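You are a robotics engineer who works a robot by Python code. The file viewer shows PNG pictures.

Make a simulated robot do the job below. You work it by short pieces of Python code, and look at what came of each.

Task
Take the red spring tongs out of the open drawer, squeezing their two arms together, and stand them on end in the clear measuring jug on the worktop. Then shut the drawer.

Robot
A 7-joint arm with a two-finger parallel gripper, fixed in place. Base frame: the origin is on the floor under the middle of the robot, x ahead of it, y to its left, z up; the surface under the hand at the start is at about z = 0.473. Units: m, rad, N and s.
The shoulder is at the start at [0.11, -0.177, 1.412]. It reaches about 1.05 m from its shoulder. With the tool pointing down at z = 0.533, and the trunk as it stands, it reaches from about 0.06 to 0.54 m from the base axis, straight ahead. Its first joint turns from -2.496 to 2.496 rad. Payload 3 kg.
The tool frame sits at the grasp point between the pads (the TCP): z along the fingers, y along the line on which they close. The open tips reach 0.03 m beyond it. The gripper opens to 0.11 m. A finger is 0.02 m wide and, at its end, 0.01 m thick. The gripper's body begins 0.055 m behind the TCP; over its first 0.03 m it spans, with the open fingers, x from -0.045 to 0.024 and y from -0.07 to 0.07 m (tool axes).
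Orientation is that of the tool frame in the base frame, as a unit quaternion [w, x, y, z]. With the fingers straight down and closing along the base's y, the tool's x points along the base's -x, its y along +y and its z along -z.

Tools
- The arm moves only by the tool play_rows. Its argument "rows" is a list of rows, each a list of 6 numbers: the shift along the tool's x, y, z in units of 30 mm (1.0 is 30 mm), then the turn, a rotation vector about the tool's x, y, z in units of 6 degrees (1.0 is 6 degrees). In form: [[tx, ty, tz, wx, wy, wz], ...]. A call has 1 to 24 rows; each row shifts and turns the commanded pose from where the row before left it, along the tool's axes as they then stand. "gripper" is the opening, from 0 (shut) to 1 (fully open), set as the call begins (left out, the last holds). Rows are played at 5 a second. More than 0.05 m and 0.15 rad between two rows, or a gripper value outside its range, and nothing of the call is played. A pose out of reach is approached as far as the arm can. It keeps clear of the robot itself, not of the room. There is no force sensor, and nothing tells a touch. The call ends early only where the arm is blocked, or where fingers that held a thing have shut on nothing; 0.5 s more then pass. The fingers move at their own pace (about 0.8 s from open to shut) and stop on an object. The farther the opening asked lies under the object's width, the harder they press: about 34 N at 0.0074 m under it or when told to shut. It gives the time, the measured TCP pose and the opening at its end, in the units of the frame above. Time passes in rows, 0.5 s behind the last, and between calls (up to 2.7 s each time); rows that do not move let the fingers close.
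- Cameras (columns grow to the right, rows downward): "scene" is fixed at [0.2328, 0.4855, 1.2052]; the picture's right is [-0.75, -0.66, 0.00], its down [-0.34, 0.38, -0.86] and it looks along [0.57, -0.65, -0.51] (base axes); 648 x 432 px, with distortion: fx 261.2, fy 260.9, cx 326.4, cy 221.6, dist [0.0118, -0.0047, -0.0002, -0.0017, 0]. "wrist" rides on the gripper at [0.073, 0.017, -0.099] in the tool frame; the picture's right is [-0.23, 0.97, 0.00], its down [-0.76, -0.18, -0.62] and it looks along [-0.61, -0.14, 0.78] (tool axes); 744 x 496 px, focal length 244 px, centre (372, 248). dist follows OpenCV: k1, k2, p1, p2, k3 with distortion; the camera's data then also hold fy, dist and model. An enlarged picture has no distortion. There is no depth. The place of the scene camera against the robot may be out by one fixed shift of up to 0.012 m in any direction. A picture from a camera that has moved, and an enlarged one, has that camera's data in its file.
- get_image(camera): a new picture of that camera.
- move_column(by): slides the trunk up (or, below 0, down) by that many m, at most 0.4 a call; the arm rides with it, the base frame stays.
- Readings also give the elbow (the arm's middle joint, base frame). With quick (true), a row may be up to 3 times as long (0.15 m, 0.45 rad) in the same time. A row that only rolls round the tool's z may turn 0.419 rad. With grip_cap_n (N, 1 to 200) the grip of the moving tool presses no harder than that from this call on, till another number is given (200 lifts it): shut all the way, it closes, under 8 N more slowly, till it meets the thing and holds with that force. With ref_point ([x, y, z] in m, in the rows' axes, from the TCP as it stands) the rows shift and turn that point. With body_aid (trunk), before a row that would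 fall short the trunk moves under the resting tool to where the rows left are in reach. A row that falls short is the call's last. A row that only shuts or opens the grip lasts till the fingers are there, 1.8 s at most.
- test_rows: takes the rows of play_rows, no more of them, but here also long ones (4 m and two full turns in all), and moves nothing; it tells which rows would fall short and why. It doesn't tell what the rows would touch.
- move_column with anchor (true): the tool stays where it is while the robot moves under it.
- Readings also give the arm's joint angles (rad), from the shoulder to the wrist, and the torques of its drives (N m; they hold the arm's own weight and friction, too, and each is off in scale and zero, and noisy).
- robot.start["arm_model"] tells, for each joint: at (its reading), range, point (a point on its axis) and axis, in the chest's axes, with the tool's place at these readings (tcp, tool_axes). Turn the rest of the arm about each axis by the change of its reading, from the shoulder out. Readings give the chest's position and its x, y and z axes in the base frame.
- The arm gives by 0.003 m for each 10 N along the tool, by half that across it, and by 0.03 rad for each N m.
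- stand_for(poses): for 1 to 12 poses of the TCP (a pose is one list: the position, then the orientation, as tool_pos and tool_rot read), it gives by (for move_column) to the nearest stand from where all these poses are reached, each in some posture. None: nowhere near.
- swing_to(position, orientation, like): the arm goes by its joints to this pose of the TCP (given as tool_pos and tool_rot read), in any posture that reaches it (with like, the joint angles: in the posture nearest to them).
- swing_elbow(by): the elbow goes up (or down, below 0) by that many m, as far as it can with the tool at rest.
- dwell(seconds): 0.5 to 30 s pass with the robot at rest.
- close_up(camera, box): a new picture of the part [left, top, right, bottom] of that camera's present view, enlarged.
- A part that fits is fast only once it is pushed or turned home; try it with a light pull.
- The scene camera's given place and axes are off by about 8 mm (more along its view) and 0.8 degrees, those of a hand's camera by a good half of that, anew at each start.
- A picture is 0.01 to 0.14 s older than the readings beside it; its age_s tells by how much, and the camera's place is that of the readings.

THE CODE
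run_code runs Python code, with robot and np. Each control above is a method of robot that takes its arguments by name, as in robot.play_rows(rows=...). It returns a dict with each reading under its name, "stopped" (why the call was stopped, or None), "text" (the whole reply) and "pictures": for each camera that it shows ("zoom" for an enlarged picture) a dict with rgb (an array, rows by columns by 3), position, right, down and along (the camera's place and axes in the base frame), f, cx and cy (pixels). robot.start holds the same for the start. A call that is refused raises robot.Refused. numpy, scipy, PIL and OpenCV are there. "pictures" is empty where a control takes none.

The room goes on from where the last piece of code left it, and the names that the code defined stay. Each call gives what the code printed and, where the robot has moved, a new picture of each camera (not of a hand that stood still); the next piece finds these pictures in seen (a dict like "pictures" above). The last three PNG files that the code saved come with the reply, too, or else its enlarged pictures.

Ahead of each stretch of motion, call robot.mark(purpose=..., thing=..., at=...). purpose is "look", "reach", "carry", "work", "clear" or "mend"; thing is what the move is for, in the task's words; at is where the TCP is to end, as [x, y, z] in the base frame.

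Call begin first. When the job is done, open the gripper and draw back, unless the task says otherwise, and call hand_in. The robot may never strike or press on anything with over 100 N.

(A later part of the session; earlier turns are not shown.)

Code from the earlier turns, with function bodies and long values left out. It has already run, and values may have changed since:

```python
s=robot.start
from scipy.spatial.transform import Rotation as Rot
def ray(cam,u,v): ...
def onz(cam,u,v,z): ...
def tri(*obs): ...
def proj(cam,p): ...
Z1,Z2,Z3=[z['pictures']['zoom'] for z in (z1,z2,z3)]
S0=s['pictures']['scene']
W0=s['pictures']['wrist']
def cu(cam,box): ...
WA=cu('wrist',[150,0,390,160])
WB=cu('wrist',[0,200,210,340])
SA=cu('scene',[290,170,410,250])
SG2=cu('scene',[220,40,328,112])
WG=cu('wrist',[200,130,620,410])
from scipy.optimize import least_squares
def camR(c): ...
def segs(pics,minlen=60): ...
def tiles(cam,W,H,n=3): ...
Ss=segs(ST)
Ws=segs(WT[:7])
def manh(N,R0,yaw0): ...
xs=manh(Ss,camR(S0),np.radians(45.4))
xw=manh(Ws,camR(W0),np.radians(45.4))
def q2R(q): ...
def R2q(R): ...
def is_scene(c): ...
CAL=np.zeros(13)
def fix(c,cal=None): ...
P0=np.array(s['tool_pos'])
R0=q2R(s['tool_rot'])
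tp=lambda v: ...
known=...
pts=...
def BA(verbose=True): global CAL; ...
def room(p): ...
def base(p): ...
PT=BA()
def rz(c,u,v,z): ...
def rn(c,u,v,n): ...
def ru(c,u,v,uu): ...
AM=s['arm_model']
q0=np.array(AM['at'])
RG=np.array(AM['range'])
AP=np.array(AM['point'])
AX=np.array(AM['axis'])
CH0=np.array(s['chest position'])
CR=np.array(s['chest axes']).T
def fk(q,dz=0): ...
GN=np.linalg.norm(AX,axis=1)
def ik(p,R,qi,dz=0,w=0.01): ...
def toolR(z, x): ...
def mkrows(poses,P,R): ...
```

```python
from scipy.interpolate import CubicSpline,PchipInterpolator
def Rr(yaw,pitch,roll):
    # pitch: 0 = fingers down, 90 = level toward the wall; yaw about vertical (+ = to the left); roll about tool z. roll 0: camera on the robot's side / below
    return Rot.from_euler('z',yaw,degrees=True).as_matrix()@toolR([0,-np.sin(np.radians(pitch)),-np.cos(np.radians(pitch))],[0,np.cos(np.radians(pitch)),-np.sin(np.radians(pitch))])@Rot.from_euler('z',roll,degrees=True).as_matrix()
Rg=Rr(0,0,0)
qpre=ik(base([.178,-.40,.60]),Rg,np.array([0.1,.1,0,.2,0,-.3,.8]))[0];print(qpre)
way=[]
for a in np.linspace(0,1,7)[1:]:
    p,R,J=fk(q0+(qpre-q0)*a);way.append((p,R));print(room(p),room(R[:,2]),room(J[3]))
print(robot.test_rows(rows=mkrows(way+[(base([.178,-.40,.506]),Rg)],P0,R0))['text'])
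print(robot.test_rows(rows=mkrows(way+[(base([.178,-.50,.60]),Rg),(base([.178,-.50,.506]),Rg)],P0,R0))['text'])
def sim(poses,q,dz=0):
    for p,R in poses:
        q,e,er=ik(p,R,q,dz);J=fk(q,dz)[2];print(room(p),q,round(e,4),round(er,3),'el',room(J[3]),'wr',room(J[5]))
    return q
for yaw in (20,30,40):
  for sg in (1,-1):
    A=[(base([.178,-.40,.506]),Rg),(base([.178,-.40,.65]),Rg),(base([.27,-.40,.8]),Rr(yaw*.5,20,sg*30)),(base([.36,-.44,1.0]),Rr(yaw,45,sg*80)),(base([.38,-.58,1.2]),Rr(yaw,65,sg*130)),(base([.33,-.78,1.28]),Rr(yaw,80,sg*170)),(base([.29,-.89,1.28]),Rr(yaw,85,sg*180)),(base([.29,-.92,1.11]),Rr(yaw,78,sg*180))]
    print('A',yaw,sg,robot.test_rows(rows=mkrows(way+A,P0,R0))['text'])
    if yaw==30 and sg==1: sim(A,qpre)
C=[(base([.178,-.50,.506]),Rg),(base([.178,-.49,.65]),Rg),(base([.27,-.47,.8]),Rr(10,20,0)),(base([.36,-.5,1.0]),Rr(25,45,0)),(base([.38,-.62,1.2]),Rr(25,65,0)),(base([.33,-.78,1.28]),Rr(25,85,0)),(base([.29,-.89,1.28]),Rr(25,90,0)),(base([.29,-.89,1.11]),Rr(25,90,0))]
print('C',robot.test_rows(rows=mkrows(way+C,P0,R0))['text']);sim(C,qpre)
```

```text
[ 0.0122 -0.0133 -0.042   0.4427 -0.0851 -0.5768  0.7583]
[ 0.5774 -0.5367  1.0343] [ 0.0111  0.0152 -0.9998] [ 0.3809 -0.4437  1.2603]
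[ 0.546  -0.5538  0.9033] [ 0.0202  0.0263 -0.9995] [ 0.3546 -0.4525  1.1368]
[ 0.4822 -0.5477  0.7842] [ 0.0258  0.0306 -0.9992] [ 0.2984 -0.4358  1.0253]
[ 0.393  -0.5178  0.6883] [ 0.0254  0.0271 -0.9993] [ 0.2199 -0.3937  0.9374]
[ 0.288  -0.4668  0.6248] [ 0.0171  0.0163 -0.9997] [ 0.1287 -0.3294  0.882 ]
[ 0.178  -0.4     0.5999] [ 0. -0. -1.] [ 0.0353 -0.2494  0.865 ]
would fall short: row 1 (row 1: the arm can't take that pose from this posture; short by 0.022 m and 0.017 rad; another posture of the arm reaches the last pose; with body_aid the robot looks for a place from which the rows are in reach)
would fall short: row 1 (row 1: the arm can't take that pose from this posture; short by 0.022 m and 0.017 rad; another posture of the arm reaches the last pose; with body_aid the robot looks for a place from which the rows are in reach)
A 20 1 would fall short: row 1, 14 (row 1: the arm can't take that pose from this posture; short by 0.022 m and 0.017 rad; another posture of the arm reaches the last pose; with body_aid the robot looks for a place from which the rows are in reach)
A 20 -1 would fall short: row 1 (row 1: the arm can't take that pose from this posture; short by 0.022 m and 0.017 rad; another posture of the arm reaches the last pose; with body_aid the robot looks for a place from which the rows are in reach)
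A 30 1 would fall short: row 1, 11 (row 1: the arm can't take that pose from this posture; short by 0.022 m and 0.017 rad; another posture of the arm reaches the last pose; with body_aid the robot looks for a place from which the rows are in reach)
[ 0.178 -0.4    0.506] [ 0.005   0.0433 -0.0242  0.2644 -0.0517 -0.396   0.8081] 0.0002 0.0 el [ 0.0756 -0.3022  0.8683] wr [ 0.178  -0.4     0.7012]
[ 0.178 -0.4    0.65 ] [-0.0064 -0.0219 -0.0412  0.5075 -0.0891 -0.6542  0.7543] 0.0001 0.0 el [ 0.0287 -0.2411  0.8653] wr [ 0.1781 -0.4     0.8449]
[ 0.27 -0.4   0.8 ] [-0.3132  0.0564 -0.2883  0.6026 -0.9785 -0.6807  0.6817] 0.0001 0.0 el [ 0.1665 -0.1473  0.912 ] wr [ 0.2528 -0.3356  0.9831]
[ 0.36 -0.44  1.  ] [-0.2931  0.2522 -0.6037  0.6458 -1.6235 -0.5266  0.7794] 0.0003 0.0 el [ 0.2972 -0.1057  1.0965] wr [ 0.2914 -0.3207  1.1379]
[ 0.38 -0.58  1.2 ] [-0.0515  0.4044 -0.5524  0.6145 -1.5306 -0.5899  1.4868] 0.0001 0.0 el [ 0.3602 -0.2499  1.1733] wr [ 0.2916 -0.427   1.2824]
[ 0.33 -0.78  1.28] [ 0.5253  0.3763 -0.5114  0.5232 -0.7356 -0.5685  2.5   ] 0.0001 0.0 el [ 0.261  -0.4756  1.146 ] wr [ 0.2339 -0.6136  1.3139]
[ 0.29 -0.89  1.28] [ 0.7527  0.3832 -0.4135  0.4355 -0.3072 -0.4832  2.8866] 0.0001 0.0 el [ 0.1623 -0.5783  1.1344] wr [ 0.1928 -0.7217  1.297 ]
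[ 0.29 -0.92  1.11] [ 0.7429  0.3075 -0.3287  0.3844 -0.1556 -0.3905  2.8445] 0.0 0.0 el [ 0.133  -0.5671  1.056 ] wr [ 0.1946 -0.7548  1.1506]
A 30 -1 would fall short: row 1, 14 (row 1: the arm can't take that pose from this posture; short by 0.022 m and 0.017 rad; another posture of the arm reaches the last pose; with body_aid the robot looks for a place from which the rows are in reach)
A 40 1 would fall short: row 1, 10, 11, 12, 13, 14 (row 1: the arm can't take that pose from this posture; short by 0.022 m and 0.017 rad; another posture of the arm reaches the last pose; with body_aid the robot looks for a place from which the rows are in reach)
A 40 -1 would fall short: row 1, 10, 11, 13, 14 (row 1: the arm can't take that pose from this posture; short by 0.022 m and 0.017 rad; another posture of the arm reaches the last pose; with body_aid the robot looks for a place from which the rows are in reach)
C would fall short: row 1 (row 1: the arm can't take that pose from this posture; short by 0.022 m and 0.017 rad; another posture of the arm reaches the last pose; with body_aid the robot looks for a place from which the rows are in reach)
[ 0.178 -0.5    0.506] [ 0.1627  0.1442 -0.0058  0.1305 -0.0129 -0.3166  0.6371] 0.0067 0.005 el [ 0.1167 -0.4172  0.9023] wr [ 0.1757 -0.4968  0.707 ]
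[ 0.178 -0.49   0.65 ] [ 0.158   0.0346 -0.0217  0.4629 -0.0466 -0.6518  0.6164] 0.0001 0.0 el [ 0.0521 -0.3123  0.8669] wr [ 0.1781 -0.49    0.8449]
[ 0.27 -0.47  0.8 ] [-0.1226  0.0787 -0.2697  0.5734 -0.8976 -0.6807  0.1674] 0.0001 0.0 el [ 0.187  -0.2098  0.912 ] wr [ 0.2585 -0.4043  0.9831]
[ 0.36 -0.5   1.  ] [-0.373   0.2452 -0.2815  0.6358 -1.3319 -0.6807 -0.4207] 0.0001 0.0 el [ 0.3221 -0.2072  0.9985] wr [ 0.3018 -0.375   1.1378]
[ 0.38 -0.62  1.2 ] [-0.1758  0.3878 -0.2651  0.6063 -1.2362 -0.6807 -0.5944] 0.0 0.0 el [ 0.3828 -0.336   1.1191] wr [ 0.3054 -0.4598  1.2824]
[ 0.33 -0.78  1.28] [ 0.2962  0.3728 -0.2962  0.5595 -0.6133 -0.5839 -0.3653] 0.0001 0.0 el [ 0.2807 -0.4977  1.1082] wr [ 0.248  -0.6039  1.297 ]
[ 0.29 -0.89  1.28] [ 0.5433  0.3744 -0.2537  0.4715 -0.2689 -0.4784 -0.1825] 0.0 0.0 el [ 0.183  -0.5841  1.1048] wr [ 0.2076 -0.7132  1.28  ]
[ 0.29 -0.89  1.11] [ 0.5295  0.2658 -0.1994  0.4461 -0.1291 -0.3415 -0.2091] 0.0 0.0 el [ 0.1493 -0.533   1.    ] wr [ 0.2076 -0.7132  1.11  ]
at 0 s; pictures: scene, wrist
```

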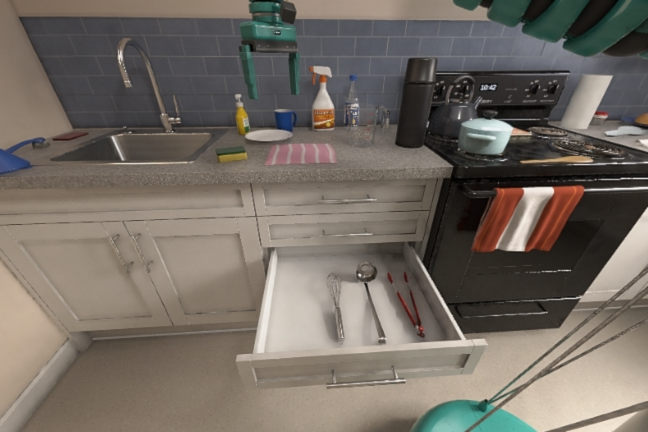

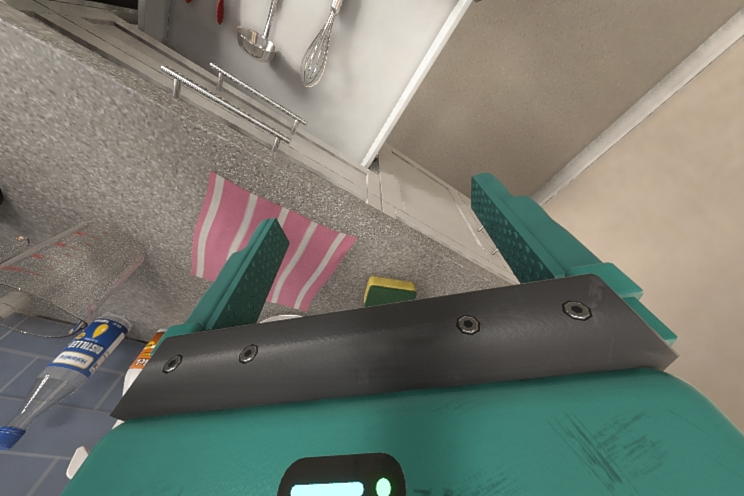

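```python
def path(keys,step=0.04,rstep=0.11,ease=(2,2),n=None):
    # smooth path through key poses (base frame), first key = present pose
    ps=np.array([k[0] for k in keys]);Ra=keys[len(keys)//2][1]
    rv=np.array([Rot.from_matrix(k[1]@Ra.T).as_rotvec() for k in keys])
    d=np.r_[0,np.cumsum(np.hypot(np.linalg.norm(np.diff(ps,axis=0),axis=1)/step,np.linalg.norm(np.diff(rv,axis=0),axis=1)/rstep))]
    sp=PchipInterpolator(d,np.c_[np.array([room(p) for p in ps]),rv]);tt=np.linspace(0,d[-1],1000);X=sp(tt)
    c=np.r_[0,np.cumsum(np.maximum(np.linalg.norm(np.diff(X[:,:3],axis=0),axis=1)/step,np.linalg.norm(np.diff(X[:,3:],axis=0),axis=1)/rstep))]
    if n is None: n=int(np.ceil(c[-1]+(ease[0]+ease[1])/2))
    w=np.array([min(1,(i+1)/(ease[0]+1),(n-i)/(ease[1]+1)) for i in range(n)])
    Y=sp(np.interp(np.cumsum(w)/w.sum()*c[-1],c,tt))
    return [(base(y[:3]),Rot.from_rotvec(y[3:]).as_matrix()@Ra) for y in Y]
def lean(R,p,deg):
    r=np.array([p[0]-.11,p[1]+.177,0]);r/=np.linalg.norm(r)
    return Rot.from_rotvec(np.cross([0,0,-1.],r)*np.radians(deg)).as_matrix()@R
for L in (10,15,22):
    keys=[(P0,R0)]
    for p,yaw,l in (([.565,-.515,1.02],38,.7),([.50,-.515,.86],27,1),([.35,-.51,.70],13,.6),([.178,-.505,.615],0,0)):
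        keys.append((base(p),lean(Rr(yaw,0,0),base(p),l*L)))
    W=path(keys,step=.04)
    rows=mkrows(W+[(base([.178,-.51,.506]),Rg)],P0,R0)
    print(L,len(W),robot.test_rows(rows=rows)['text'])
    if L==15: sim(W,q0)
print(Rot.from_matrix(Rr(45,0,0).T@R0).as_rotvec())
```

```text
10 21 every row is in reach
15 21 every row is in reach
[ 0.5746 -0.505   1.1485] [-0.2329  0.6257 -0.0638  0.0067  0.0426 -0.6272  0.38  ] 0.0 0.0 el [ 0.3728 -0.4166  1.3771] wr [ 0.571  -0.5037  1.3435]
[ 0.5739 -0.508   1.1231] [-0.203   0.6275 -0.0839 -0.0259  0.0518 -0.5713  0.4044] 0.0 0.0 el [ 0.3702 -0.4193  1.3786] wr [ 0.5631 -0.5031  1.3177]
[ 0.5715 -0.5118  1.0849] [-0.168   0.6219 -0.1082 -0.0605  0.0572 -0.5005  0.4412] 0.0 0.0 el [ 0.3693 -0.4234  1.3717] wr [ 0.5513 -0.502   1.2786]
[ 0.568  -0.5144  1.0468] [-0.1436  0.6094 -0.1261 -0.0836  0.0531 -0.4421  0.482 ] 0.0 0.0 el [ 0.3708 -0.4274  1.3574] wr [ 0.5402 -0.5004  1.2393]
[ 0.5633 -0.515   1.0087] [-0.1293  0.5919 -0.1372 -0.0978  0.0408 -0.3956  0.5279] 0.0 0.0 el [ 0.3737 -0.431   1.3376] wr [ 0.5304 -0.4981  1.2001]
[ 0.5537 -0.515   0.9715] [-0.1134  0.5744 -0.147  -0.113   0.0271 -0.3498  0.5749] 0.0 0.0 el [ 0.3749 -0.4353  1.3177] wr [ 0.5165 -0.496   1.162 ]
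[ 0.5397 -0.515   0.9358] [-0.0971  0.5566 -0.1546 -0.1285  0.0091 -0.3048  0.6231] 0.0 0.0 el [ 0.3748 -0.4403  1.2975] wr [ 0.4989 -0.4941  1.1253]
[ 0.523  -0.515   0.9012] [-0.0856  0.5374 -0.1571 -0.142  -0.0175 -0.2634  0.6742] 0.0 0.0 el [ 0.3739 -0.4451  1.2759] wr [ 0.4797 -0.4922  1.09  ]
[ 0.5044 -0.515   0.8676] [-0.0839  0.5167 -0.1513 -0.1521 -0.0553 -0.2279  0.7302] 0.0 0.0 el [ 0.3728 -0.4489  1.2524] wr [ 0.4605 -0.4904  1.056 ]
[ 0.4841 -0.5148  0.8351] [-0.092   0.4951 -0.1369 -0.1584 -0.098  -0.2     0.7856] 0.0 0.0 el [ 0.3711 -0.4518  1.2276] wr [ 0.4416 -0.4888  1.0236]
[ 0.461  -0.5142  0.8044] [-0.098   0.4739 -0.12   -0.163  -0.1296 -0.1775  0.8266] 0.0 0.0 el [ 0.367  -0.4558  1.2032] wr [ 0.4212 -0.4882  0.9935]
[ 0.4358 -0.5133  0.7754] [-0.0982  0.453  -0.1033 -0.1657 -0.1496 -0.1592  0.8537] 0.0 0.0 el [ 0.36   -0.4609  1.1791] wr [ 0.3995 -0.4883  0.9654]
[ 0.4087 -0.5122  0.7482] [-0.0905  0.4323 -0.0888 -0.1668 -0.16   -0.1444  0.8696] 0.0 0.0 el [ 0.3502 -0.4672  1.1555] wr [ 0.3763 -0.489   0.9391]
[ 0.38   -0.511   0.7228] [-0.0745  0.4121 -0.0769 -0.1668 -0.1641 -0.132   0.878 ] 0.0 0.0 el [ 0.3376 -0.4744  1.1327] wr [ 0.3517 -0.49    0.9146]
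[ 0.3494 -0.51    0.6996] [-0.0511  0.3926 -0.0668 -0.1667 -0.1652 -0.1206  0.8823] 0.0 0.0 el [ 0.3224 -0.4825  1.111 ] wr [ 0.3254 -0.4913  0.8922]
[ 0.3173 -0.509   0.6785] [-0.0195  0.3738 -0.0588 -0.1662 -0.1651 -0.111   0.8825] 0.0 0.0 el [ 0.3046 -0.4913  1.0908] wr [ 0.2977 -0.493   0.8718]
[ 0.2841 -0.508   0.6593] [ 0.0217  0.3558 -0.0536 -0.1647 -0.1658 -0.1046  0.8778] 0.0 0.0 el [ 0.2842 -0.5009  1.0717] wr [ 0.2692 -0.4952  0.8533]
[ 0.2497 -0.507   0.6422] [ 0.0718  0.3387 -0.0501 -0.1627 -0.1686 -0.1008  0.869 ] 0.0 0.0 el [ 0.2611 -0.5109  1.0543] wr [ 0.2398 -0.498   0.8367]
[ 0.2143 -0.506   0.6273] [ 0.1297  0.323  -0.0474 -0.1605 -0.1743 -0.0993  0.8563] 0.0 0.0 el [ 0.2358 -0.5214  1.0387] wr [ 0.2094 -0.5013  0.8222]
[ 0.1902 -0.5053  0.6188] [ 0.1722  0.3135 -0.0457 -0.1592 -0.1799 -0.0993  0.8458] 0.0 0.0 el [ 0.2176 -0.5285  1.0295] wr [ 0.1886 -0.5037  0.8138]
[ 0.178 -0.505  0.615] [ 0.1944  0.309  -0.0447 -0.1587 -0.1832 -0.0996  0.8399] 0.0 0.0 el [ 0.2082 -0.5321  1.0252] wr [ 0.1781 -0.505   0.81  ]
22 21 every row is in reach
[-0.002   0.002   0.0001]
at 0 s; pictures: scene, wrist
```

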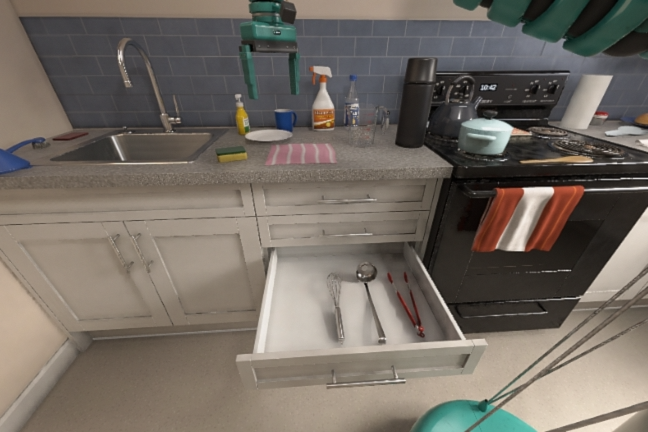

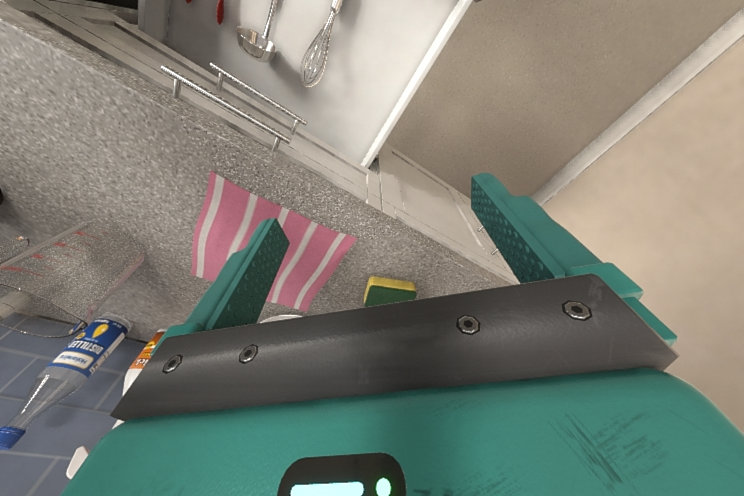

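```python
Ls=0.0651
def fk(q,dz=0):
    # chain: frame z along the arm (down at zero), y pitch axis
    R=np.diag([-1.,1,-1]);p=AP[0].copy();J=[p.copy()]
    def adv(l):
        nonlocal p
        p=p+R[:,2]*l;J.append(p.copy())
    def rot(ax,a):
        nonlocal R
        c,s_=np.cos(a),np.sin(a)
        M={'x':[[1,0,0],[0,c,-s_],[0,s_,c]],'y':[[c,0,s_],[0,1,0],[-s_,0,c]],'z':[[c,-s_,0],[s_,c,0],[0,0,1]]}[ax]
        R=R@np.array(M)
    rot('z',q[0]);adv(.085)
    for i in range(3): rot('y',-q[1]);adv(Ls)
    for i in range(2): rot('x',q[2]);adv(Ls)
    for i in range(4): rot('y',-q[3]);adv(Ls)
    rot('z',q[4]);adv(.0595)
    for i in range(3): rot('y',-q[5]);adv(Ls if i<2 else .06)
    rot('z',q[6]);adv(.135)
    c=CH0+[0,0,dz];J=np.array([c+CR@j for j in J])
    return J[-1],CR@R,J
p,R,J=fk(q0);print(p,P0,Rot.from_matrix(R@R0.T).as_rotvec());print(((J-CH0)@CR)[[0,3,5,9,10,13,14]]-AP)
def clear(J):
    r=np.array([room(j) for j in J[:-1]]);dn=np.maximum(r[:,1]+.625,0);dzz=np.maximum(r[:,2]-.908,0);d=np.hypot(dn,dzz)
    fl=np.hypot(np.maximum(np.hypot(r[:,0]-.09,r[:,1]+.895)-.055,0),np.maximum(r[:,2]-1.21,0))
    return round(d.min(),3),int(d.argmin()),round(fl.min(),3)
def sim(poses,q,dz=0,every=1):
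    for i,(p,R) in enumerate(poses):
        q,e,er=ik(p,R,q,dz);J=fk(q,dz)[2]
        if i%every==0 or i==len(poses)-1: print(room(p),np.round(q,2),round(e,4),round(er,3),'el',room(J[9]),'clear',*clear(J))
    return q
for L in (15,):
    keys=[(P0,R0)]
    for p,yaw,l in (([.565,-.515,1.02],38,.7),([.50,-.515,.86],27,1),([.35,-.51,.70],13,.6),([.178,-.505,.615],0,0)):
        keys.append((base(p),lean(Rr(yaw,0,0),base(p),l*L)))
    W=path(keys,step=.04)
    q=sim(W+[(base([.178,-.51,z]),Rg) for z in (.58,.55,.52,.506)],q0,every=2)
    sim(path([(base([.178,-.51,.506]),Rg)]+C[1:]),q,every=2)
SR=cu('scene',[432,0,648,144])
for j in J: print(proj(fix(SR),j),np.linalg.norm(j-S0['position']))
```

```text
[0.7575 0.0504 1.1632] [0.7625 0.0489 1.1612] [-0.0008 -0.0007  0.0022]
[[ 0.     -0.      0.    ]
 [-0.0004  0.0001 -0.0001]
 [-0.0004  0.     -0.0004]
 [-0.0004 -0.     -0.001 ]
 [-0.0004 -0.0001 -0.0011]
 [-0.0002 -0.     -0.0012]
 [-0.0003  0.     -0.0012]]
[ 0.5746 -0.505   1.1485] [-0.15  0.62 -0.12  0.02  0.07 -0.64  0.41] 0.0001 0.0 el [ 0.3678 -0.4223  1.3685] clear 0.394 14 0.503
[ 0.5715 -0.5118  1.0849] [ 0.23  0.57 -0.36  0.06  0.06 -0.59  0.58] 0.0 0.0 el [ 0.336  -0.4432  1.3061] clear 0.333 14 0.45
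[ 0.5633 -0.515   1.0087] [ 0.42  0.51 -0.49  0.06 -0.09 -0.53  0.69] 0.0 0.0 el [ 0.3107 -0.4431  1.2443] clear 0.263 14 0.435
[ 0.5397 -0.515   0.9358] [ 0.6   0.45 -0.59  0.04 -0.27 -0.47  0.78] 0.0 0.0 el [ 0.2795 -0.4395  1.1924] clear 0.202 14 0.431
[ 0.5044 -0.515   0.8676] [ 0.65  0.25 -0.63  0.14 -0.79 -0.5   0.61] 0.0002 0.0 el [ 0.2579 -0.3837  1.1014] clear 0.156 14 0.476
[ 0.461  -0.5142  0.8044] [ 0.68  0.15 -0.63  0.18 -1.01 -0.47  0.5 ] 0.0 0.0 el [ 0.2422 -0.3483  1.0564] clear 0.132 14 0.47
[ 0.4087 -0.5122  0.7482] [ 0.71  0.08 -0.61  0.22 -1.1  -0.45  0.41] 0.0 0.0 el [ 0.2258 -0.326   1.0238] clear 0.129 14 0.442
[ 0.3494 -0.51    0.6996] [ 0.75  0.03 -0.59  0.25 -1.12 -0.43  0.32] 0.0 0.0 el [ 0.2076 -0.3122  0.997 ] clear 0.128 14 0.411
[ 0.2841 -0.508   0.6593] [ 0.82 -0.   -0.56  0.28 -1.11 -0.42  0.24] 0.0 0.0 el [ 0.1878 -0.3057  0.9746] clear 0.126 14 0.381
[ 0.2143 -0.506   0.6273] [ 0.9  -0.03 -0.52  0.3  -1.08 -0.42  0.16] 0.0 0.0 el [ 0.1661 -0.3073  0.9554] clear 0.122 14 0.355
[ 0.178 -0.505  0.615] [ 0.95 -0.04 -0.51  0.31 -1.07 -0.43  0.12] 0.0 0.0 el [ 0.1544 -0.3107  0.947 ] clear 0.12 13 0.345
[ 0.178 -0.51   0.55 ] [ 1.03  0.01 -0.4   0.21 -0.92 -0.37  0.31] 0.0 0.0 el [ 0.1232 -0.338   0.9072] clear 0.115 14 0.34
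[ 0.178 -0.51   0.506] [ 0.95  0.08 -0.32  0.12 -0.78 -0.32  0.53] 0.0001 0.0 el [ 0.0969 -0.3715  0.8875] clear 0.115 14 0.34
[ 0.178  -0.5082  0.519 ] [ 0.98  0.05 -0.34  0.16 -0.82 -0.34  0.45] 0.0 0.0 el [ 0.1052 -0.356   0.8913] clear 0.117 13 0.342
[ 0.178  -0.4991  0.5842] [ 0.94 -0.02 -0.44  0.28 -0.96 -0.41  0.19] 0.0 0.0 el [ 0.141  -0.3113  0.9242] clear 0.126 13 0.351
[ 0.1789 -0.4882  0.6624] [ 0.78 -0.05 -0.57  0.38 -1.15 -0.46  0.04] 0.0 0.0 el [ 0.1701 -0.2838  0.9767] clear 0.137 14 0.362
[ 0.2154 -0.4766  0.7303] [ 0.39 -0.04 -0.63  0.46 -1.24 -0.47  0.06] 0.0 0.0 el [ 0.1865 -0.2326  1.0103] clear 0.167 14 0.399
[ 0.2648 -0.4701  0.7909] [ 0.05 -0.01 -0.63  0.51 -1.32 -0.46  0.12] 0.0 0.0 el [ 0.1929 -0.1856  1.0275] clear 0.198 14 0.442
[ 0.3029 -0.4735  0.8599] [-0.16  0.03 -0.63  0.55 -1.4  -0.45  0.07] 0.0 0.0 el [ 0.2015 -0.1622  1.0509] clear 0.224 14 0.465
[ 0.3382 -0.4845  0.9297] [-0.28  0.07 -0.62  0.57 -1.44 -0.44 -0.04] 0.0 0.0 el [ 0.2133 -0.1525  1.0751] clear 0.251 14 0.477
[ 0.3606 -0.5008  1.0034] [-0.36  0.12 -0.61  0.59 -1.48 -0.42 -0.14] 0.0 0.0 el [ 0.228  -0.1511  1.1006] clear 0.284 14 0.478
[ 0.3705 -0.5295  1.0761] [-0.34  0.16 -0.6   0.59 -1.51 -0.42 -0.22] 0.0 0.0 el [ 0.2481 -0.1671  1.1304] clear 0.316 14 0.464
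[ 0.3772 -0.5703  1.1434] [-0.24  0.21 -0.59  0.58 -1.48 -0.43 -0.29] 0.0 0.0 el [ 0.2663 -0.2015  1.1589] clear 0.345 14 0.436
[ 0.38   -0.6226  1.2022] [-0.09  0.24 -0.59  0.55 -1.37 -0.42 -0.33] 0.0 0.0 el [ 0.2748 -0.2504  1.1751] clear 0.368 14 0.399
[ 0.3656 -0.6846  1.2485] [ 0.1   0.24 -0.58  0.53 -1.17 -0.39 -0.38] 0.0 0.0 el [ 0.267  -0.3084  1.1753] clear 0.381 14 0.349
[ 0.3396 -0.753   1.2772] [ 0.33  0.24 -0.56  0.5  -0.9  -0.36 -0.42] 0.0 0.0 el [ 0.2425 -0.3772  1.1639] clear 0.356 9 0.284
[ 0.3132 -0.8272  1.28  ] [ 0.57  0.25 -0.52  0.44 -0.64 -0.32 -0.36] 0.0 0.0 el [ 0.2015 -0.4526  1.1459] clear 0.294 9 0.212
[ 0.29  -0.89   1.268] [ 0.73  0.27 -0.45  0.37 -0.43 -0.27 -0.29] 0.0 0.0 el [ 0.1578 -0.5113  1.1322] clear 0.251 9 0.148
[ 0.29  -0.89   1.189] [ 0.72  0.23 -0.42  0.36 -0.33 -0.22 -0.37] 0.0 0.0 el [ 0.1514 -0.4944  1.0803] clear 0.216 9 0.136
[ 0.29   -0.89    1.1232] [ 0.72  0.2  -0.38  0.34 -0.21 -0.16 -0.42] 0.0 0.0 el [ 0.1413 -0.4842  1.0405] clear 0.181 10 0.136
[ 0.29 -0.89  1.11] [ 0.72  0.2  -0.37  0.34 -0.19 -0.15 -0.43] 0.0 0.0 el [ 0.1388 -0.4826  1.0329] clear 0.173 10 0.136
[1458.8052 -653.5442] 0.7042576067156368
[1171.3116 -234.5031] 0.6841226677052854
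[888.6211 -26.6624] 0.661780794378029
[648.6299  45.7602] 0.6399321024953114
[496.5436  -0.5958] 0.6274221420113281
[356.8697 -45.4282] 0.6176824479660643
[225.8217 -89.756 ] 0.6108811004430462
[ 100.7299 -134.9692] 0.6111362691461081
[ -19.2245 -181.2114] 0.6184391692352011
[-134.7663 -228.6266] 0.6325443252485853
[-246.5433 -277.3603] 0.6530083948369876
[-346.3834 -320.8896] 0.6766670615849539
[-449.4516 -252.4352] 0.6948672335280031
[-498.9295 -117.162 ] 0.6989763153812155
[-487.2576    9.7809] 0.6882353950505341
[-465.6541  244.7386] 0.6829848289583292
at 0 s; pictures: 050_zoom.png
```

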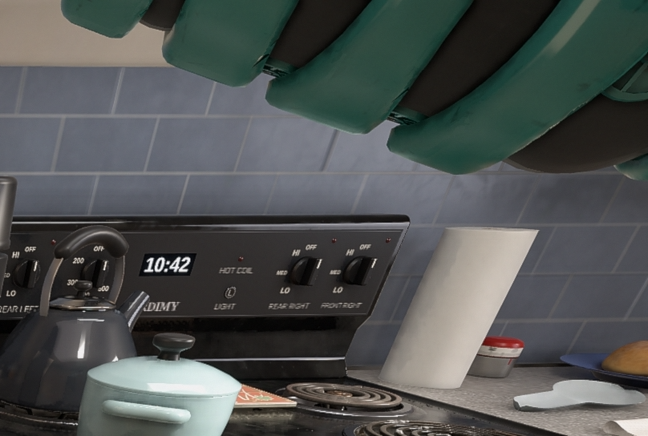

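```python
rng=np.random.default_rng(0)
for idx in (8,12,16,20):
    res=[]
    for k in range(30):
        qi=rng.uniform(RG[:,0],RG[:,1])*[.5,1,1,1,.5,1,.3]
        q,e,er=ik(*W[idx],qi,w=0.003)
        if e<.002 and er<.01: res.append((clear(fk(q)[2])[0],np.round(q,2).tolist()))
    print(idx,len(res),min(res))
print(robot.test_rows(rows=mkrows(W,P0,R0)).keys())
print(np.abs(np.array(mkrows(W,P0,R0))).max(0))
```

```text
8 28 (np.float64(0.156), [-1.18, 0.25, 0.63, 0.14, 0.79, -0.5, 0.54])
12 23 (np.float64(0.129), [-2.38, -0.08, 0.63, -0.2, 2.0, -0.44, 0.42])
16 28 (np.float64(0.126), [-1.14, -0.06, 0.63, 0.23, 1.38, -0.38, 1.16])
20 27 (np.float64(0.119), [1.03, 0.42, -0.54, -0.3, -0.86, -0.12, 1.64])
dict_keys(['stopped', 'text', 'every row is in reach', 'pictures'])
[0.5442 1.1942 1.2675 0.2317 0.4965 0.4366]
at 0 s; pictures: scene, wrist
```

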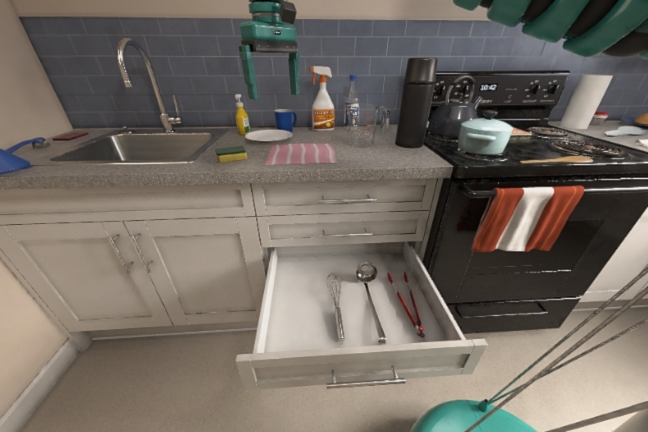

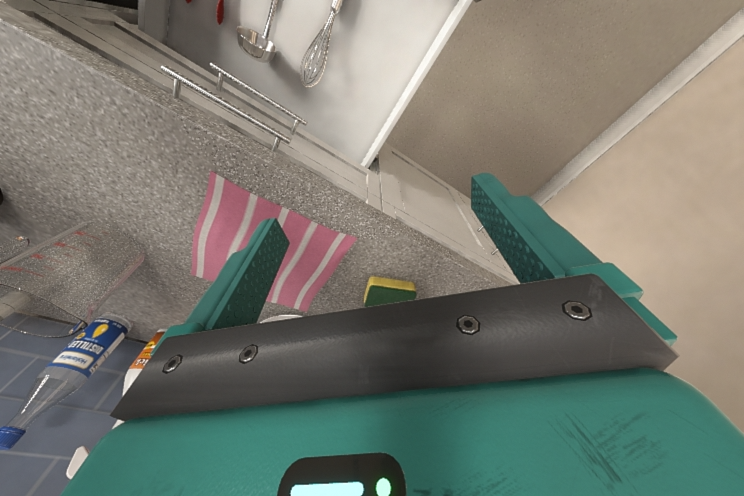

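```python
CMD=(P0,R0);last=s
def play(poses,**kw):
    global CMD,last
    r=robot.play_rows(rows=mkrows(poses,*CMD),**kw);last=r;CMD=poses[-1]
    p=np.array(r['tool_pos']);R=q2R(r['tool_rot'])
    print(r['text']);print('stopped',r['stopped'],'room',room(p),'err',room(p-CMD[0]),np.degrees(room(Rot.from_matrix(R@CMD[1].T).as_rotvec())))
    return r
robot.mark(purpose='reach',thing='red spring tongs',at=[float(v) for v in base([.178,-.51,.506])])
r1=play(W,gripper=0.78)
```

```text
time_s: 4.8
tool_pos: [0.4814, -0.2351, 0.6165]
tool_rot: [0.0, 0.379, 0.925, -0.001]
finger_gap: 0.0861
joint angles: [1.129, 0.412, -0.579, -0.29, -0.873, -0.136, 1.618]
joint torques: [-1.67, 5.32, -1.9, 0.7, 0.18, -0.01, -0.23]
elbow: [0.4315, -0.2876, 1.0518]
joints allow a turn about the tool's z of: [1.396, -4.538]
trunk travel left (down, up): [-0.718, 0.172]
chest position: [0.0019, -0.0023, 1.3247]
chest axes: [[1.0, 0.0, -0.0016], [0.0, 1.0, 0.002], [0.0016, -0.002, 1.0]]
stopped None room [ 0.1751 -0.5063  0.6165] err [-0.0029 -0.0013  0.0015] [-0.044   0.1059  0.5495]
at 5 s; pictures: scene, wrist
```

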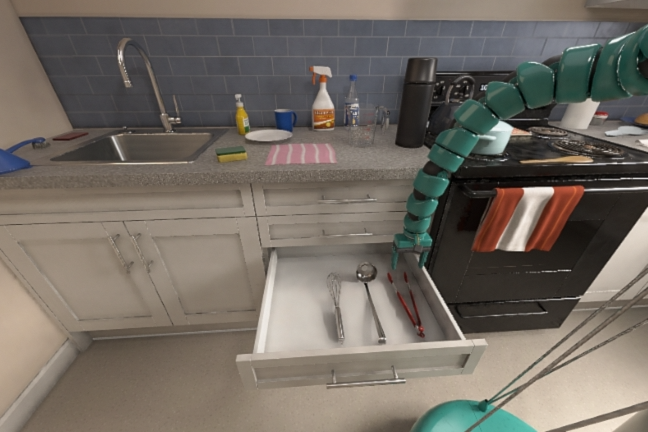

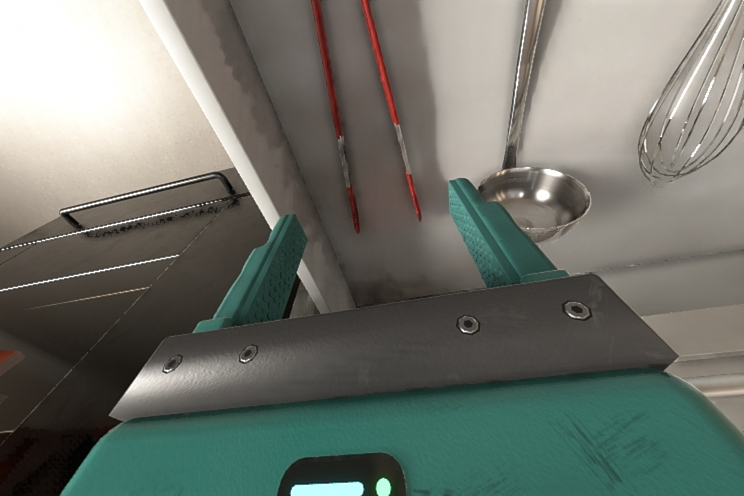

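```python
W1=seen['wrist'];S1=seen['scene']
W1a=cu('wrist',[280,110,490,250])
W1b=cu('wrist',[130,0,610,320])
S1a=cu('scene',[360,225,468,297])
```

```text
at 5 s; pictures: 055_zoom.png, 056_zoom.png, 057_zoom.png
```

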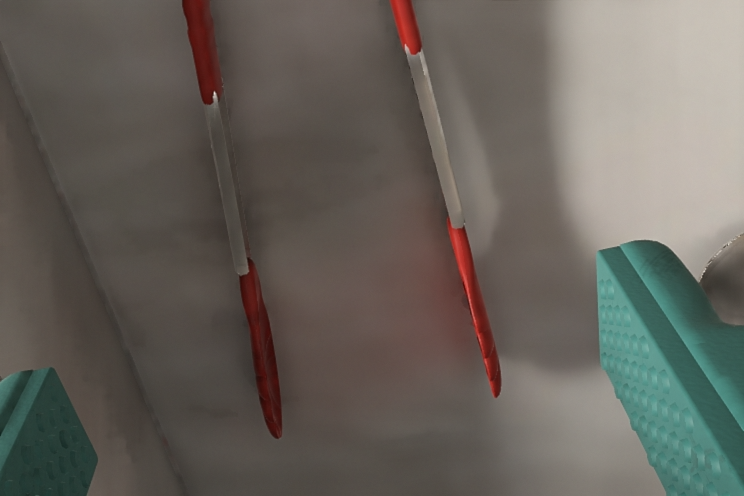

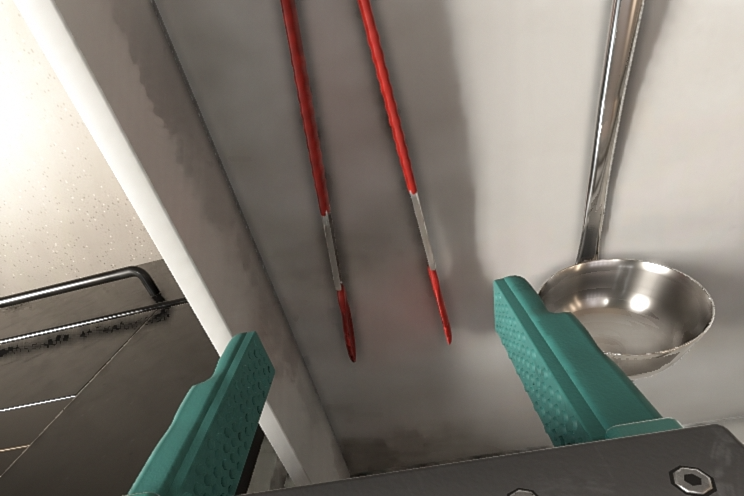

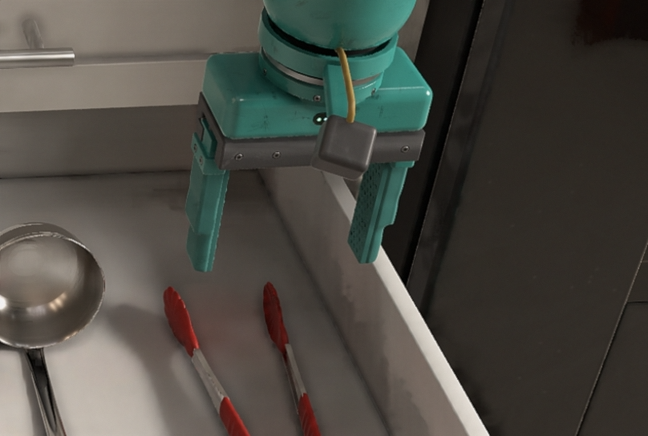

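```python
P1=np.array(r1['tool_pos']);R1=q2R(r1['tool_rot']);tp1=lambda v:P1+R1@np.array(v)
for v in ([.01,.043,.03],[.01,.053,.03],[.01,-.043,.03],[-.01,-.043,.03]): print(v,proj(fix(S1a),tp1(v)),proj(fix(W1a),tp1(v)))
sc=[R0.T@(PT[k]-P0) for k in ('s1','s2','s3')];print(sc)
print([proj(fix(S1a),tp1(v)) for v in sc])
known+= [(S1a,239,157,tp1([.0226,.045,-.063]),.0015),(S1a,276,155,tp1([.0226,.025,-.063]),.0015),(S1a,406,149,tp1([.0226,-.045,-.063]),.0015),(S1a,359,263,tp1([.01,-.043,.03]),.0015)]
pts['tipL']=[(S1a,169,287),(WA,215,76),(W1a,497,398)]
pts['tipR']=[(S1a,269,282),(WA,117,11),(W1a,277,438)]
pts['stL']=[(S1a,197,348),(W1a,458,227)]
pts['stR']=[(S1a,289,344),(W1a,243,275)]
pts['grL']=[(S1a,226,397),(W1a,414,53)]
pts['grR']=[(S1a,305,394),(W1a,207,104)]
PT=BA()
print()
def line2(c1,a,b,c2,c,d):
    # points of view 2 on the plane spanned by the line in view 1
    o,d1=ray(fix(c1),*a);_,d2=ray(fix(c1),*b);n=np.cross(d1,d2);out=[]
    for e in (c,d):
        o2,dd=ray(fix(c2),*e);out.append(room(o2+dd*((o-o2)@n)/(dd@n)))
    return out
print('floor edge',line2(S1a,(259,172),(388,430),W1b,(155,3),(337,440)))
print('wall top inner',line2(Z1,(383,18),(592,385),W1b,(32,0),(306,480)))
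print('wall top outer',line2(Z1,(392,10),(608,388),W1b,(0,8),(293,482)))
```

```text
[0.01, 0.043, 0.03] [219.802  274.1549] [587.9349 252.923 ]
[0.01, 0.053, 0.03] [202.6999 275.1121] [657.8898 237.7254]
[0.01, -0.043, 0.03] [365.8936 265.9779] [ 44.1275 371.0643]
[-0.01, -0.043, 0.03] [352.8542 242.8474] [ 93.0237 467.748 ]
[array([ 0.0229,  0.0457, -0.0629]), array([ 0.0227,  0.0251, -0.0628]), array([ 0.0228, -0.0249, -0.0629])]
[array([246.265 , 160.5486]), array([283.679 , 158.5994]), array([374.709, 153.852])]
h1L [ 0.7785 -0.1026  0.7946] [ 0.4795 -0.6218  0.7946] [0.0002 0.0002]
h1R [ 0.6376 -0.2467  0.7926] [ 0.278  -0.6246  0.7926] [0.0004 0.0004]
h2L [ 0.7781 -0.1032  0.6522] [ 0.4788 -0.622   0.6522] [0.0008 0.0008]
h2R [ 0.6379 -0.2457  0.6493] [ 0.2789 -0.6241  0.6493] [0.0001 0.0001]
tipL [ 0.561  -0.2642  0.4908] [ 0.2113 -0.583   0.4908] [0.0016 0.0015 0.0003]
tipR [ 0.5139 -0.3126  0.4892] [ 0.1439 -0.5841  0.4892] [0.0019 0.0018 0.0007]
m1000L [ 0.8144 -0.395   1.0305] [ 0.2987 -0.8544  1.0305] [0.0002 0.0002]
m1000R [ 0.8014 -0.4074  1.0303] [ 0.2808 -0.8541  1.0303] [0.0002 0.0002]
m250L [ 0.8177 -0.3999  0.9451] [ 0.2976 -0.8602  0.9451] [0.0003 0.0003]
m250R [ 0.8057 -0.4115  0.9448] [ 0.2809 -0.86    0.9448] [0.0002 0.0002]
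spout [ 0.8892 -0.3867  1.0532] [ 0.3576 -0.9013  1.0532] [0.0001 0.0001]
s1 [0.7394 0.0946 1.2252] [ 0.5908 -0.4545  1.2252] [0.0002 0.0002]
s2 [0.7394 0.074  1.225 ] [ 0.5763 -0.4691  1.225 ] [0. 0.]
s3 [0.7391 0.0239 1.2251] [ 0.5408 -0.5043  1.2251] [0.0001 0.0001]
stL [ 0.5191 -0.2285  0.4909] [ 0.2068 -0.5281  0.4909] [0.0001 0.0001]
stR [ 0.4779 -0.27    0.4903] [ 0.1483 -0.5285  0.4903] [0.0004 0.0004]
grL [ 0.4848 -0.2008  0.4937] [ 0.2021 -0.4843  0.4937] [0.0001 0.0001]
grR [ 0.4504 -0.2357  0.4923] [ 0.153  -0.4847  0.4923] [0.0002 0.0002]
[ 0.9712  0.7497 -0.4231] [ 0.0059 -0.0125 -0.0013] [-0.0052  0.2154  0.1726] [ 0.0006 -0.0006  0.0067] 44.85591463166376
[ 1.3202 -2.6189] [3.1192 0.2458] [-2.1218 -0.5535] [-1.4344  1.7527] [-3.4475 -0.7658] [-1.7513  0.7864] [2.5486 0.2056] [ 3.6027 -1.4355] [ 2.9258 -1.3052] [-0.8024 -1.8047] [ 1.7728 -1.7515] 
floor edge [array([ 0.1052, -0.3886,  0.4759]), array([ 0.1054, -0.6693,  0.4771])]
wall top inner [array([-0.0328, -0.3385,  0.3301]), array([ 0.0307, -0.7793,  0.4256])]
wall top outer [array([ 0.2089, -0.4427,  0.7339]), array([ 0.3664, -0.0986,  0.9859])]
at 5 s; pictures: none, as the robot has not moved
```

```python
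CMD=(P1,R1);Rg=Rr(0,0,0)
G=base([.1776,-.509,.5085])
Wd=path([CMD,(G,Rg)],step=.03,ease=(1,2))
print(len(Wd),robot.test_rows(rows=mkrows(Wd,*CMD))['text'])
r2=play(Wd)
W2=cu('wrist',[190,60,580,320]);S2=cu('scene',[355,245,463,317])
```

```text
6 every row is in reach
time_s: 6.9
tool_pos: [0.4834, -0.2355, 0.5084]
tool_rot: [0.0, 0.389, 0.921, 0.001]
finger_gap: 0.0861
joint angles: [0.988, 0.244, -0.33, -0.122, -0.969, -0.195, 1.169]
joint torques: [-1.11, 7.37, -3.66, -2.27, 0.13, 0.21, -0.08]
elbow: [0.3836, -0.2722, 0.9302]
joints allow a turn about the tool's z of: [2.443, -4.189]
trunk travel left (down, up): [-0.718, 0.172]
chest position: [0.0015, -0.0008, 1.3272]
chest axes: [[1.0, 0.0, -0.0014], [0.0, 1.0, 0.0018], [0.0014, -0.0018, 1.0]]
stopped None room [ 0.1766 -0.5079  0.5084] err [-0.001   0.0011 -0.0001] [ 0.044  -0.1058 -0.6511]
at 7 s; pictures: scene, wrist, 060_zoom.png, 061_zoom.png
```

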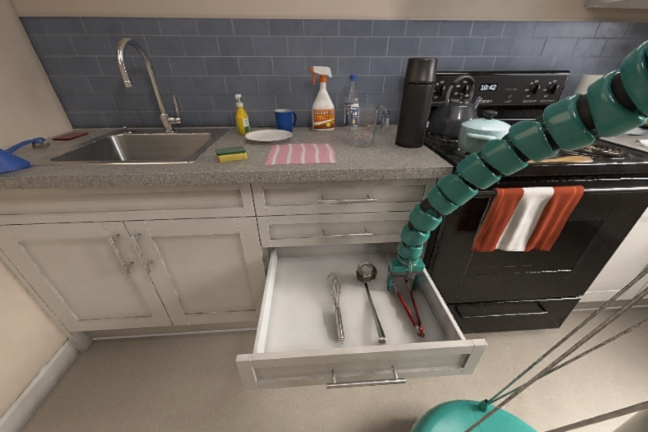

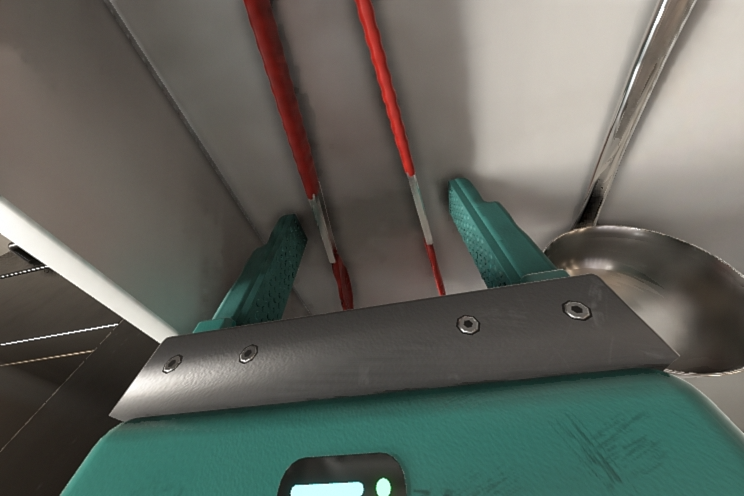

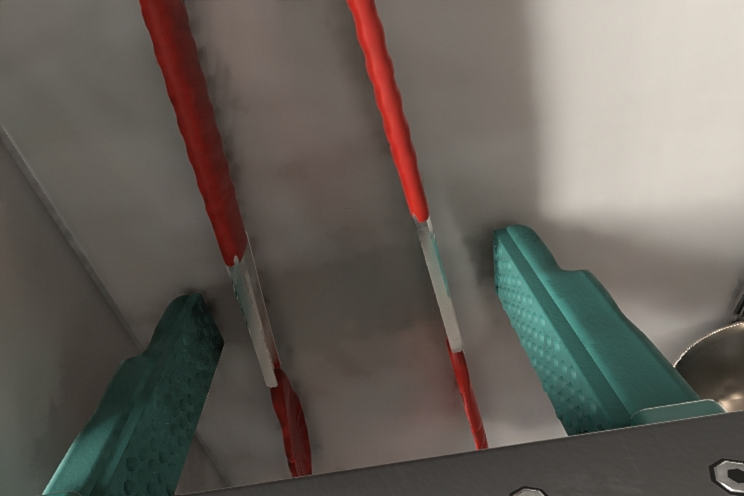

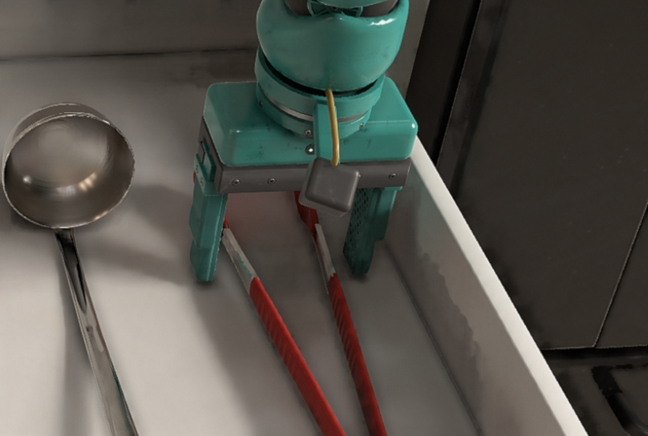

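```python
r3=play([CMD],gripper=0.0)
W3=cu('wrist',[190,60,580,320]);S3=cu('scene',[350,260,470,345])
```

```text
time_s: 10.3
tool_pos: [0.4832, -0.235, 0.5086]
tool_rot: [0.0, 0.388, 0.922, -0.001]
finger_gap: 0.0085
joint angles: [0.986, 0.246, -0.33, -0.124, -0.979, -0.195, 1.183]
joint torques: [-0.96, 7.23, -4.35, 1.73, 0.21, 0.06, -0.14]
elbow: [0.3862, -0.2731, 0.931]
joints allow a turn about the tool's z of: [2.443, -4.189]
trunk travel left (down, up): [-0.718, 0.172]
chest position: [0.0016, -0.0009, 1.3272]
chest axes: [[1.0, 0.0, -0.0015], [0.0, 1.0, 0.0019], [0.0015, -0.0019, 1.0]]
stopped None room [ 0.1768 -0.5074  0.5086] err [-0.0008  0.0016  0.0001] [-0.044   0.1058 -0.501 ]
at 10 s; pictures: scene, wrist, 064_zoom.png, 065_zoom.png
```

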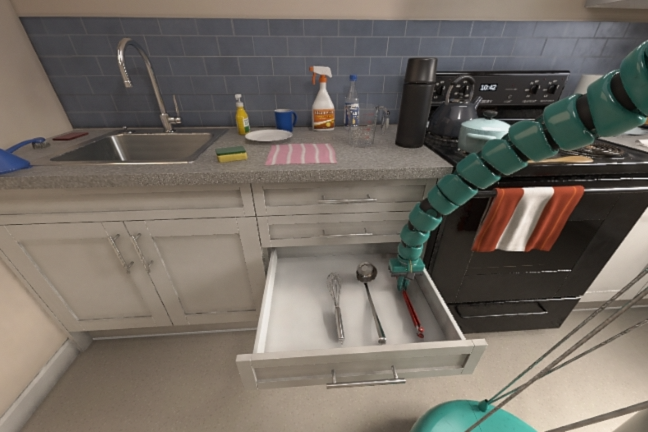

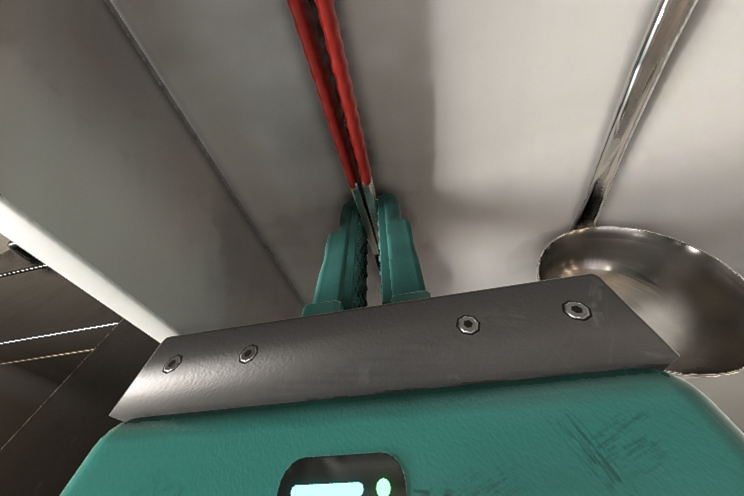

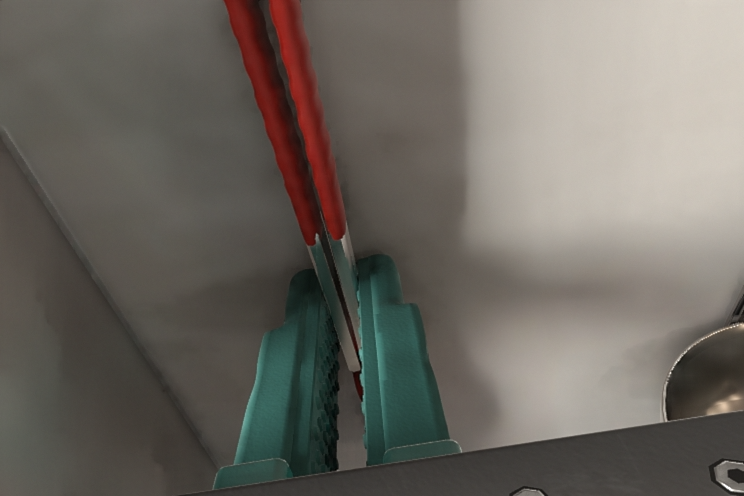

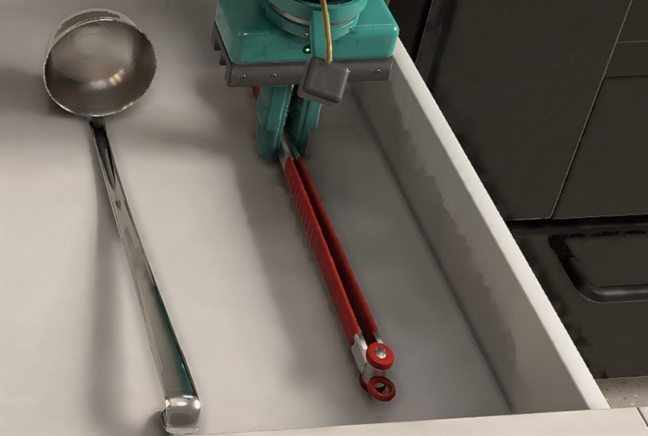

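```python
JC=np.array([.288,-.908])
RING=np.array([.205,0,.022]);TIP=np.array([-.078,0,.022])
def by_ring(pr,R): return (base(pr)-R@RING,R)
def cand(u1,u2,yaw,pp):
    K=[CMD,(base([.185,-.505,.60]),Rr(0,2,0)),(base([u1,-.495,.76]),Rr(yaw*.5,pp[0],0)),(base([u2,-.50,.97]),Rr(yaw,pp[1],0)),(base([u2-.02,-.62,1.19]),Rr(yaw,pp[2],0))]
    K2=[K[-1],by_ring([.315,-.78,1.10],Rr(25,76,0)),by_ring([*JC,1.09],Rr(25,85,0))]
    K3=[by_ring([*JC,1.0],Rr(25,85,0)),by_ring([*JC,.915],Rr(25,82,0))]
    return K,K2,K3
for u1,u2 in ((.22,.30),(.27,.38),(.33,.46),(.38,.54)):
  for yaw in (20,40):
    for pp in ((15,35,60),(28,50,65)):
        K,K2,K3=cand(u1,u2,yaw,pp)
        A=path(K,n=16,ease=(0,0))+path(K2,n=5,ease=(0,0))+K3
        print(u1,u2,yaw,pp,robot.test_rows(rows=mkrows(A,*CMD))['text'][:200])
```

```text
0.22 0.3 20 (15, 35, 60) would fall short: row 12, 13, 14, 15, 16 (row 12: joint 3, 4 at its end (1 is at the shoulder); short by 0.035 m and 0.07 rad; another posture of the arm reaches the last pose; with body_aid the robot
0.22 0.3 20 (28, 50, 65) would fall short: row 11, 12, 13, 14, 15, 16, 17 (row 11: joint 3, 4 at its end (1 is at the shoulder); short by 0.013 m and 0.017 rad; another posture of the arm reaches the last pose; with body_aid 
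0.22 0.3 40 (15, 35, 60) would fall short: row 10, 11, 12, 13, 14, 15, 16, 17, 18 (row 10: joint 3, 4 at its end (1 is at the shoulder); short by 0.026 m and 0.052 rad; another posture of the arm reaches the last pose; with b
0.22 0.3 40 (28, 50, 65) would fall short: row 9, 10, 11, 12, 13, 14, 15, 16, 17, 18, 19, 20, 21 (row 9: joint 3, 4 at its end (1 is at the shoulder); short by 0.007 m and 0.017 rad; another posture of the arm reaches the las
0.27 0.38 20 (15, 35, 60) every row is in reach
0.27 0.38 20 (28, 50, 65) every row is in reach
0.27 0.38 40 (15, 35, 60) every row is in reach
0.27 0.38 40 (28, 50, 65) would fall short: row 13, 14, 15 (row 13: joint 3, 4 at its end (1 is at the shoulder); short by 0.008 m and 0.017 rad; another posture of the arm reaches the last pose; with body_aid the robot looks 
0.33 0.46 20 (15, 35, 60) every row is in reach
0.33 0.46 20 (28, 50, 65) every row is in reach
0.33 0.46 40 (15, 35, 60) every row is in reach
0.33 0.46 40 (28, 50, 65) every row is in reach
0.38 0.54 20 (15, 35, 60) every row is in reach
0.38 0.54 20 (28, 50, 65) every row is in reach
0.38 0.54 40 (15, 35, 60) every row is in reach
0.38 0.54 40 (28, 50, 65) every row is in reach
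at 10 s; pictures: scene, wrist
```

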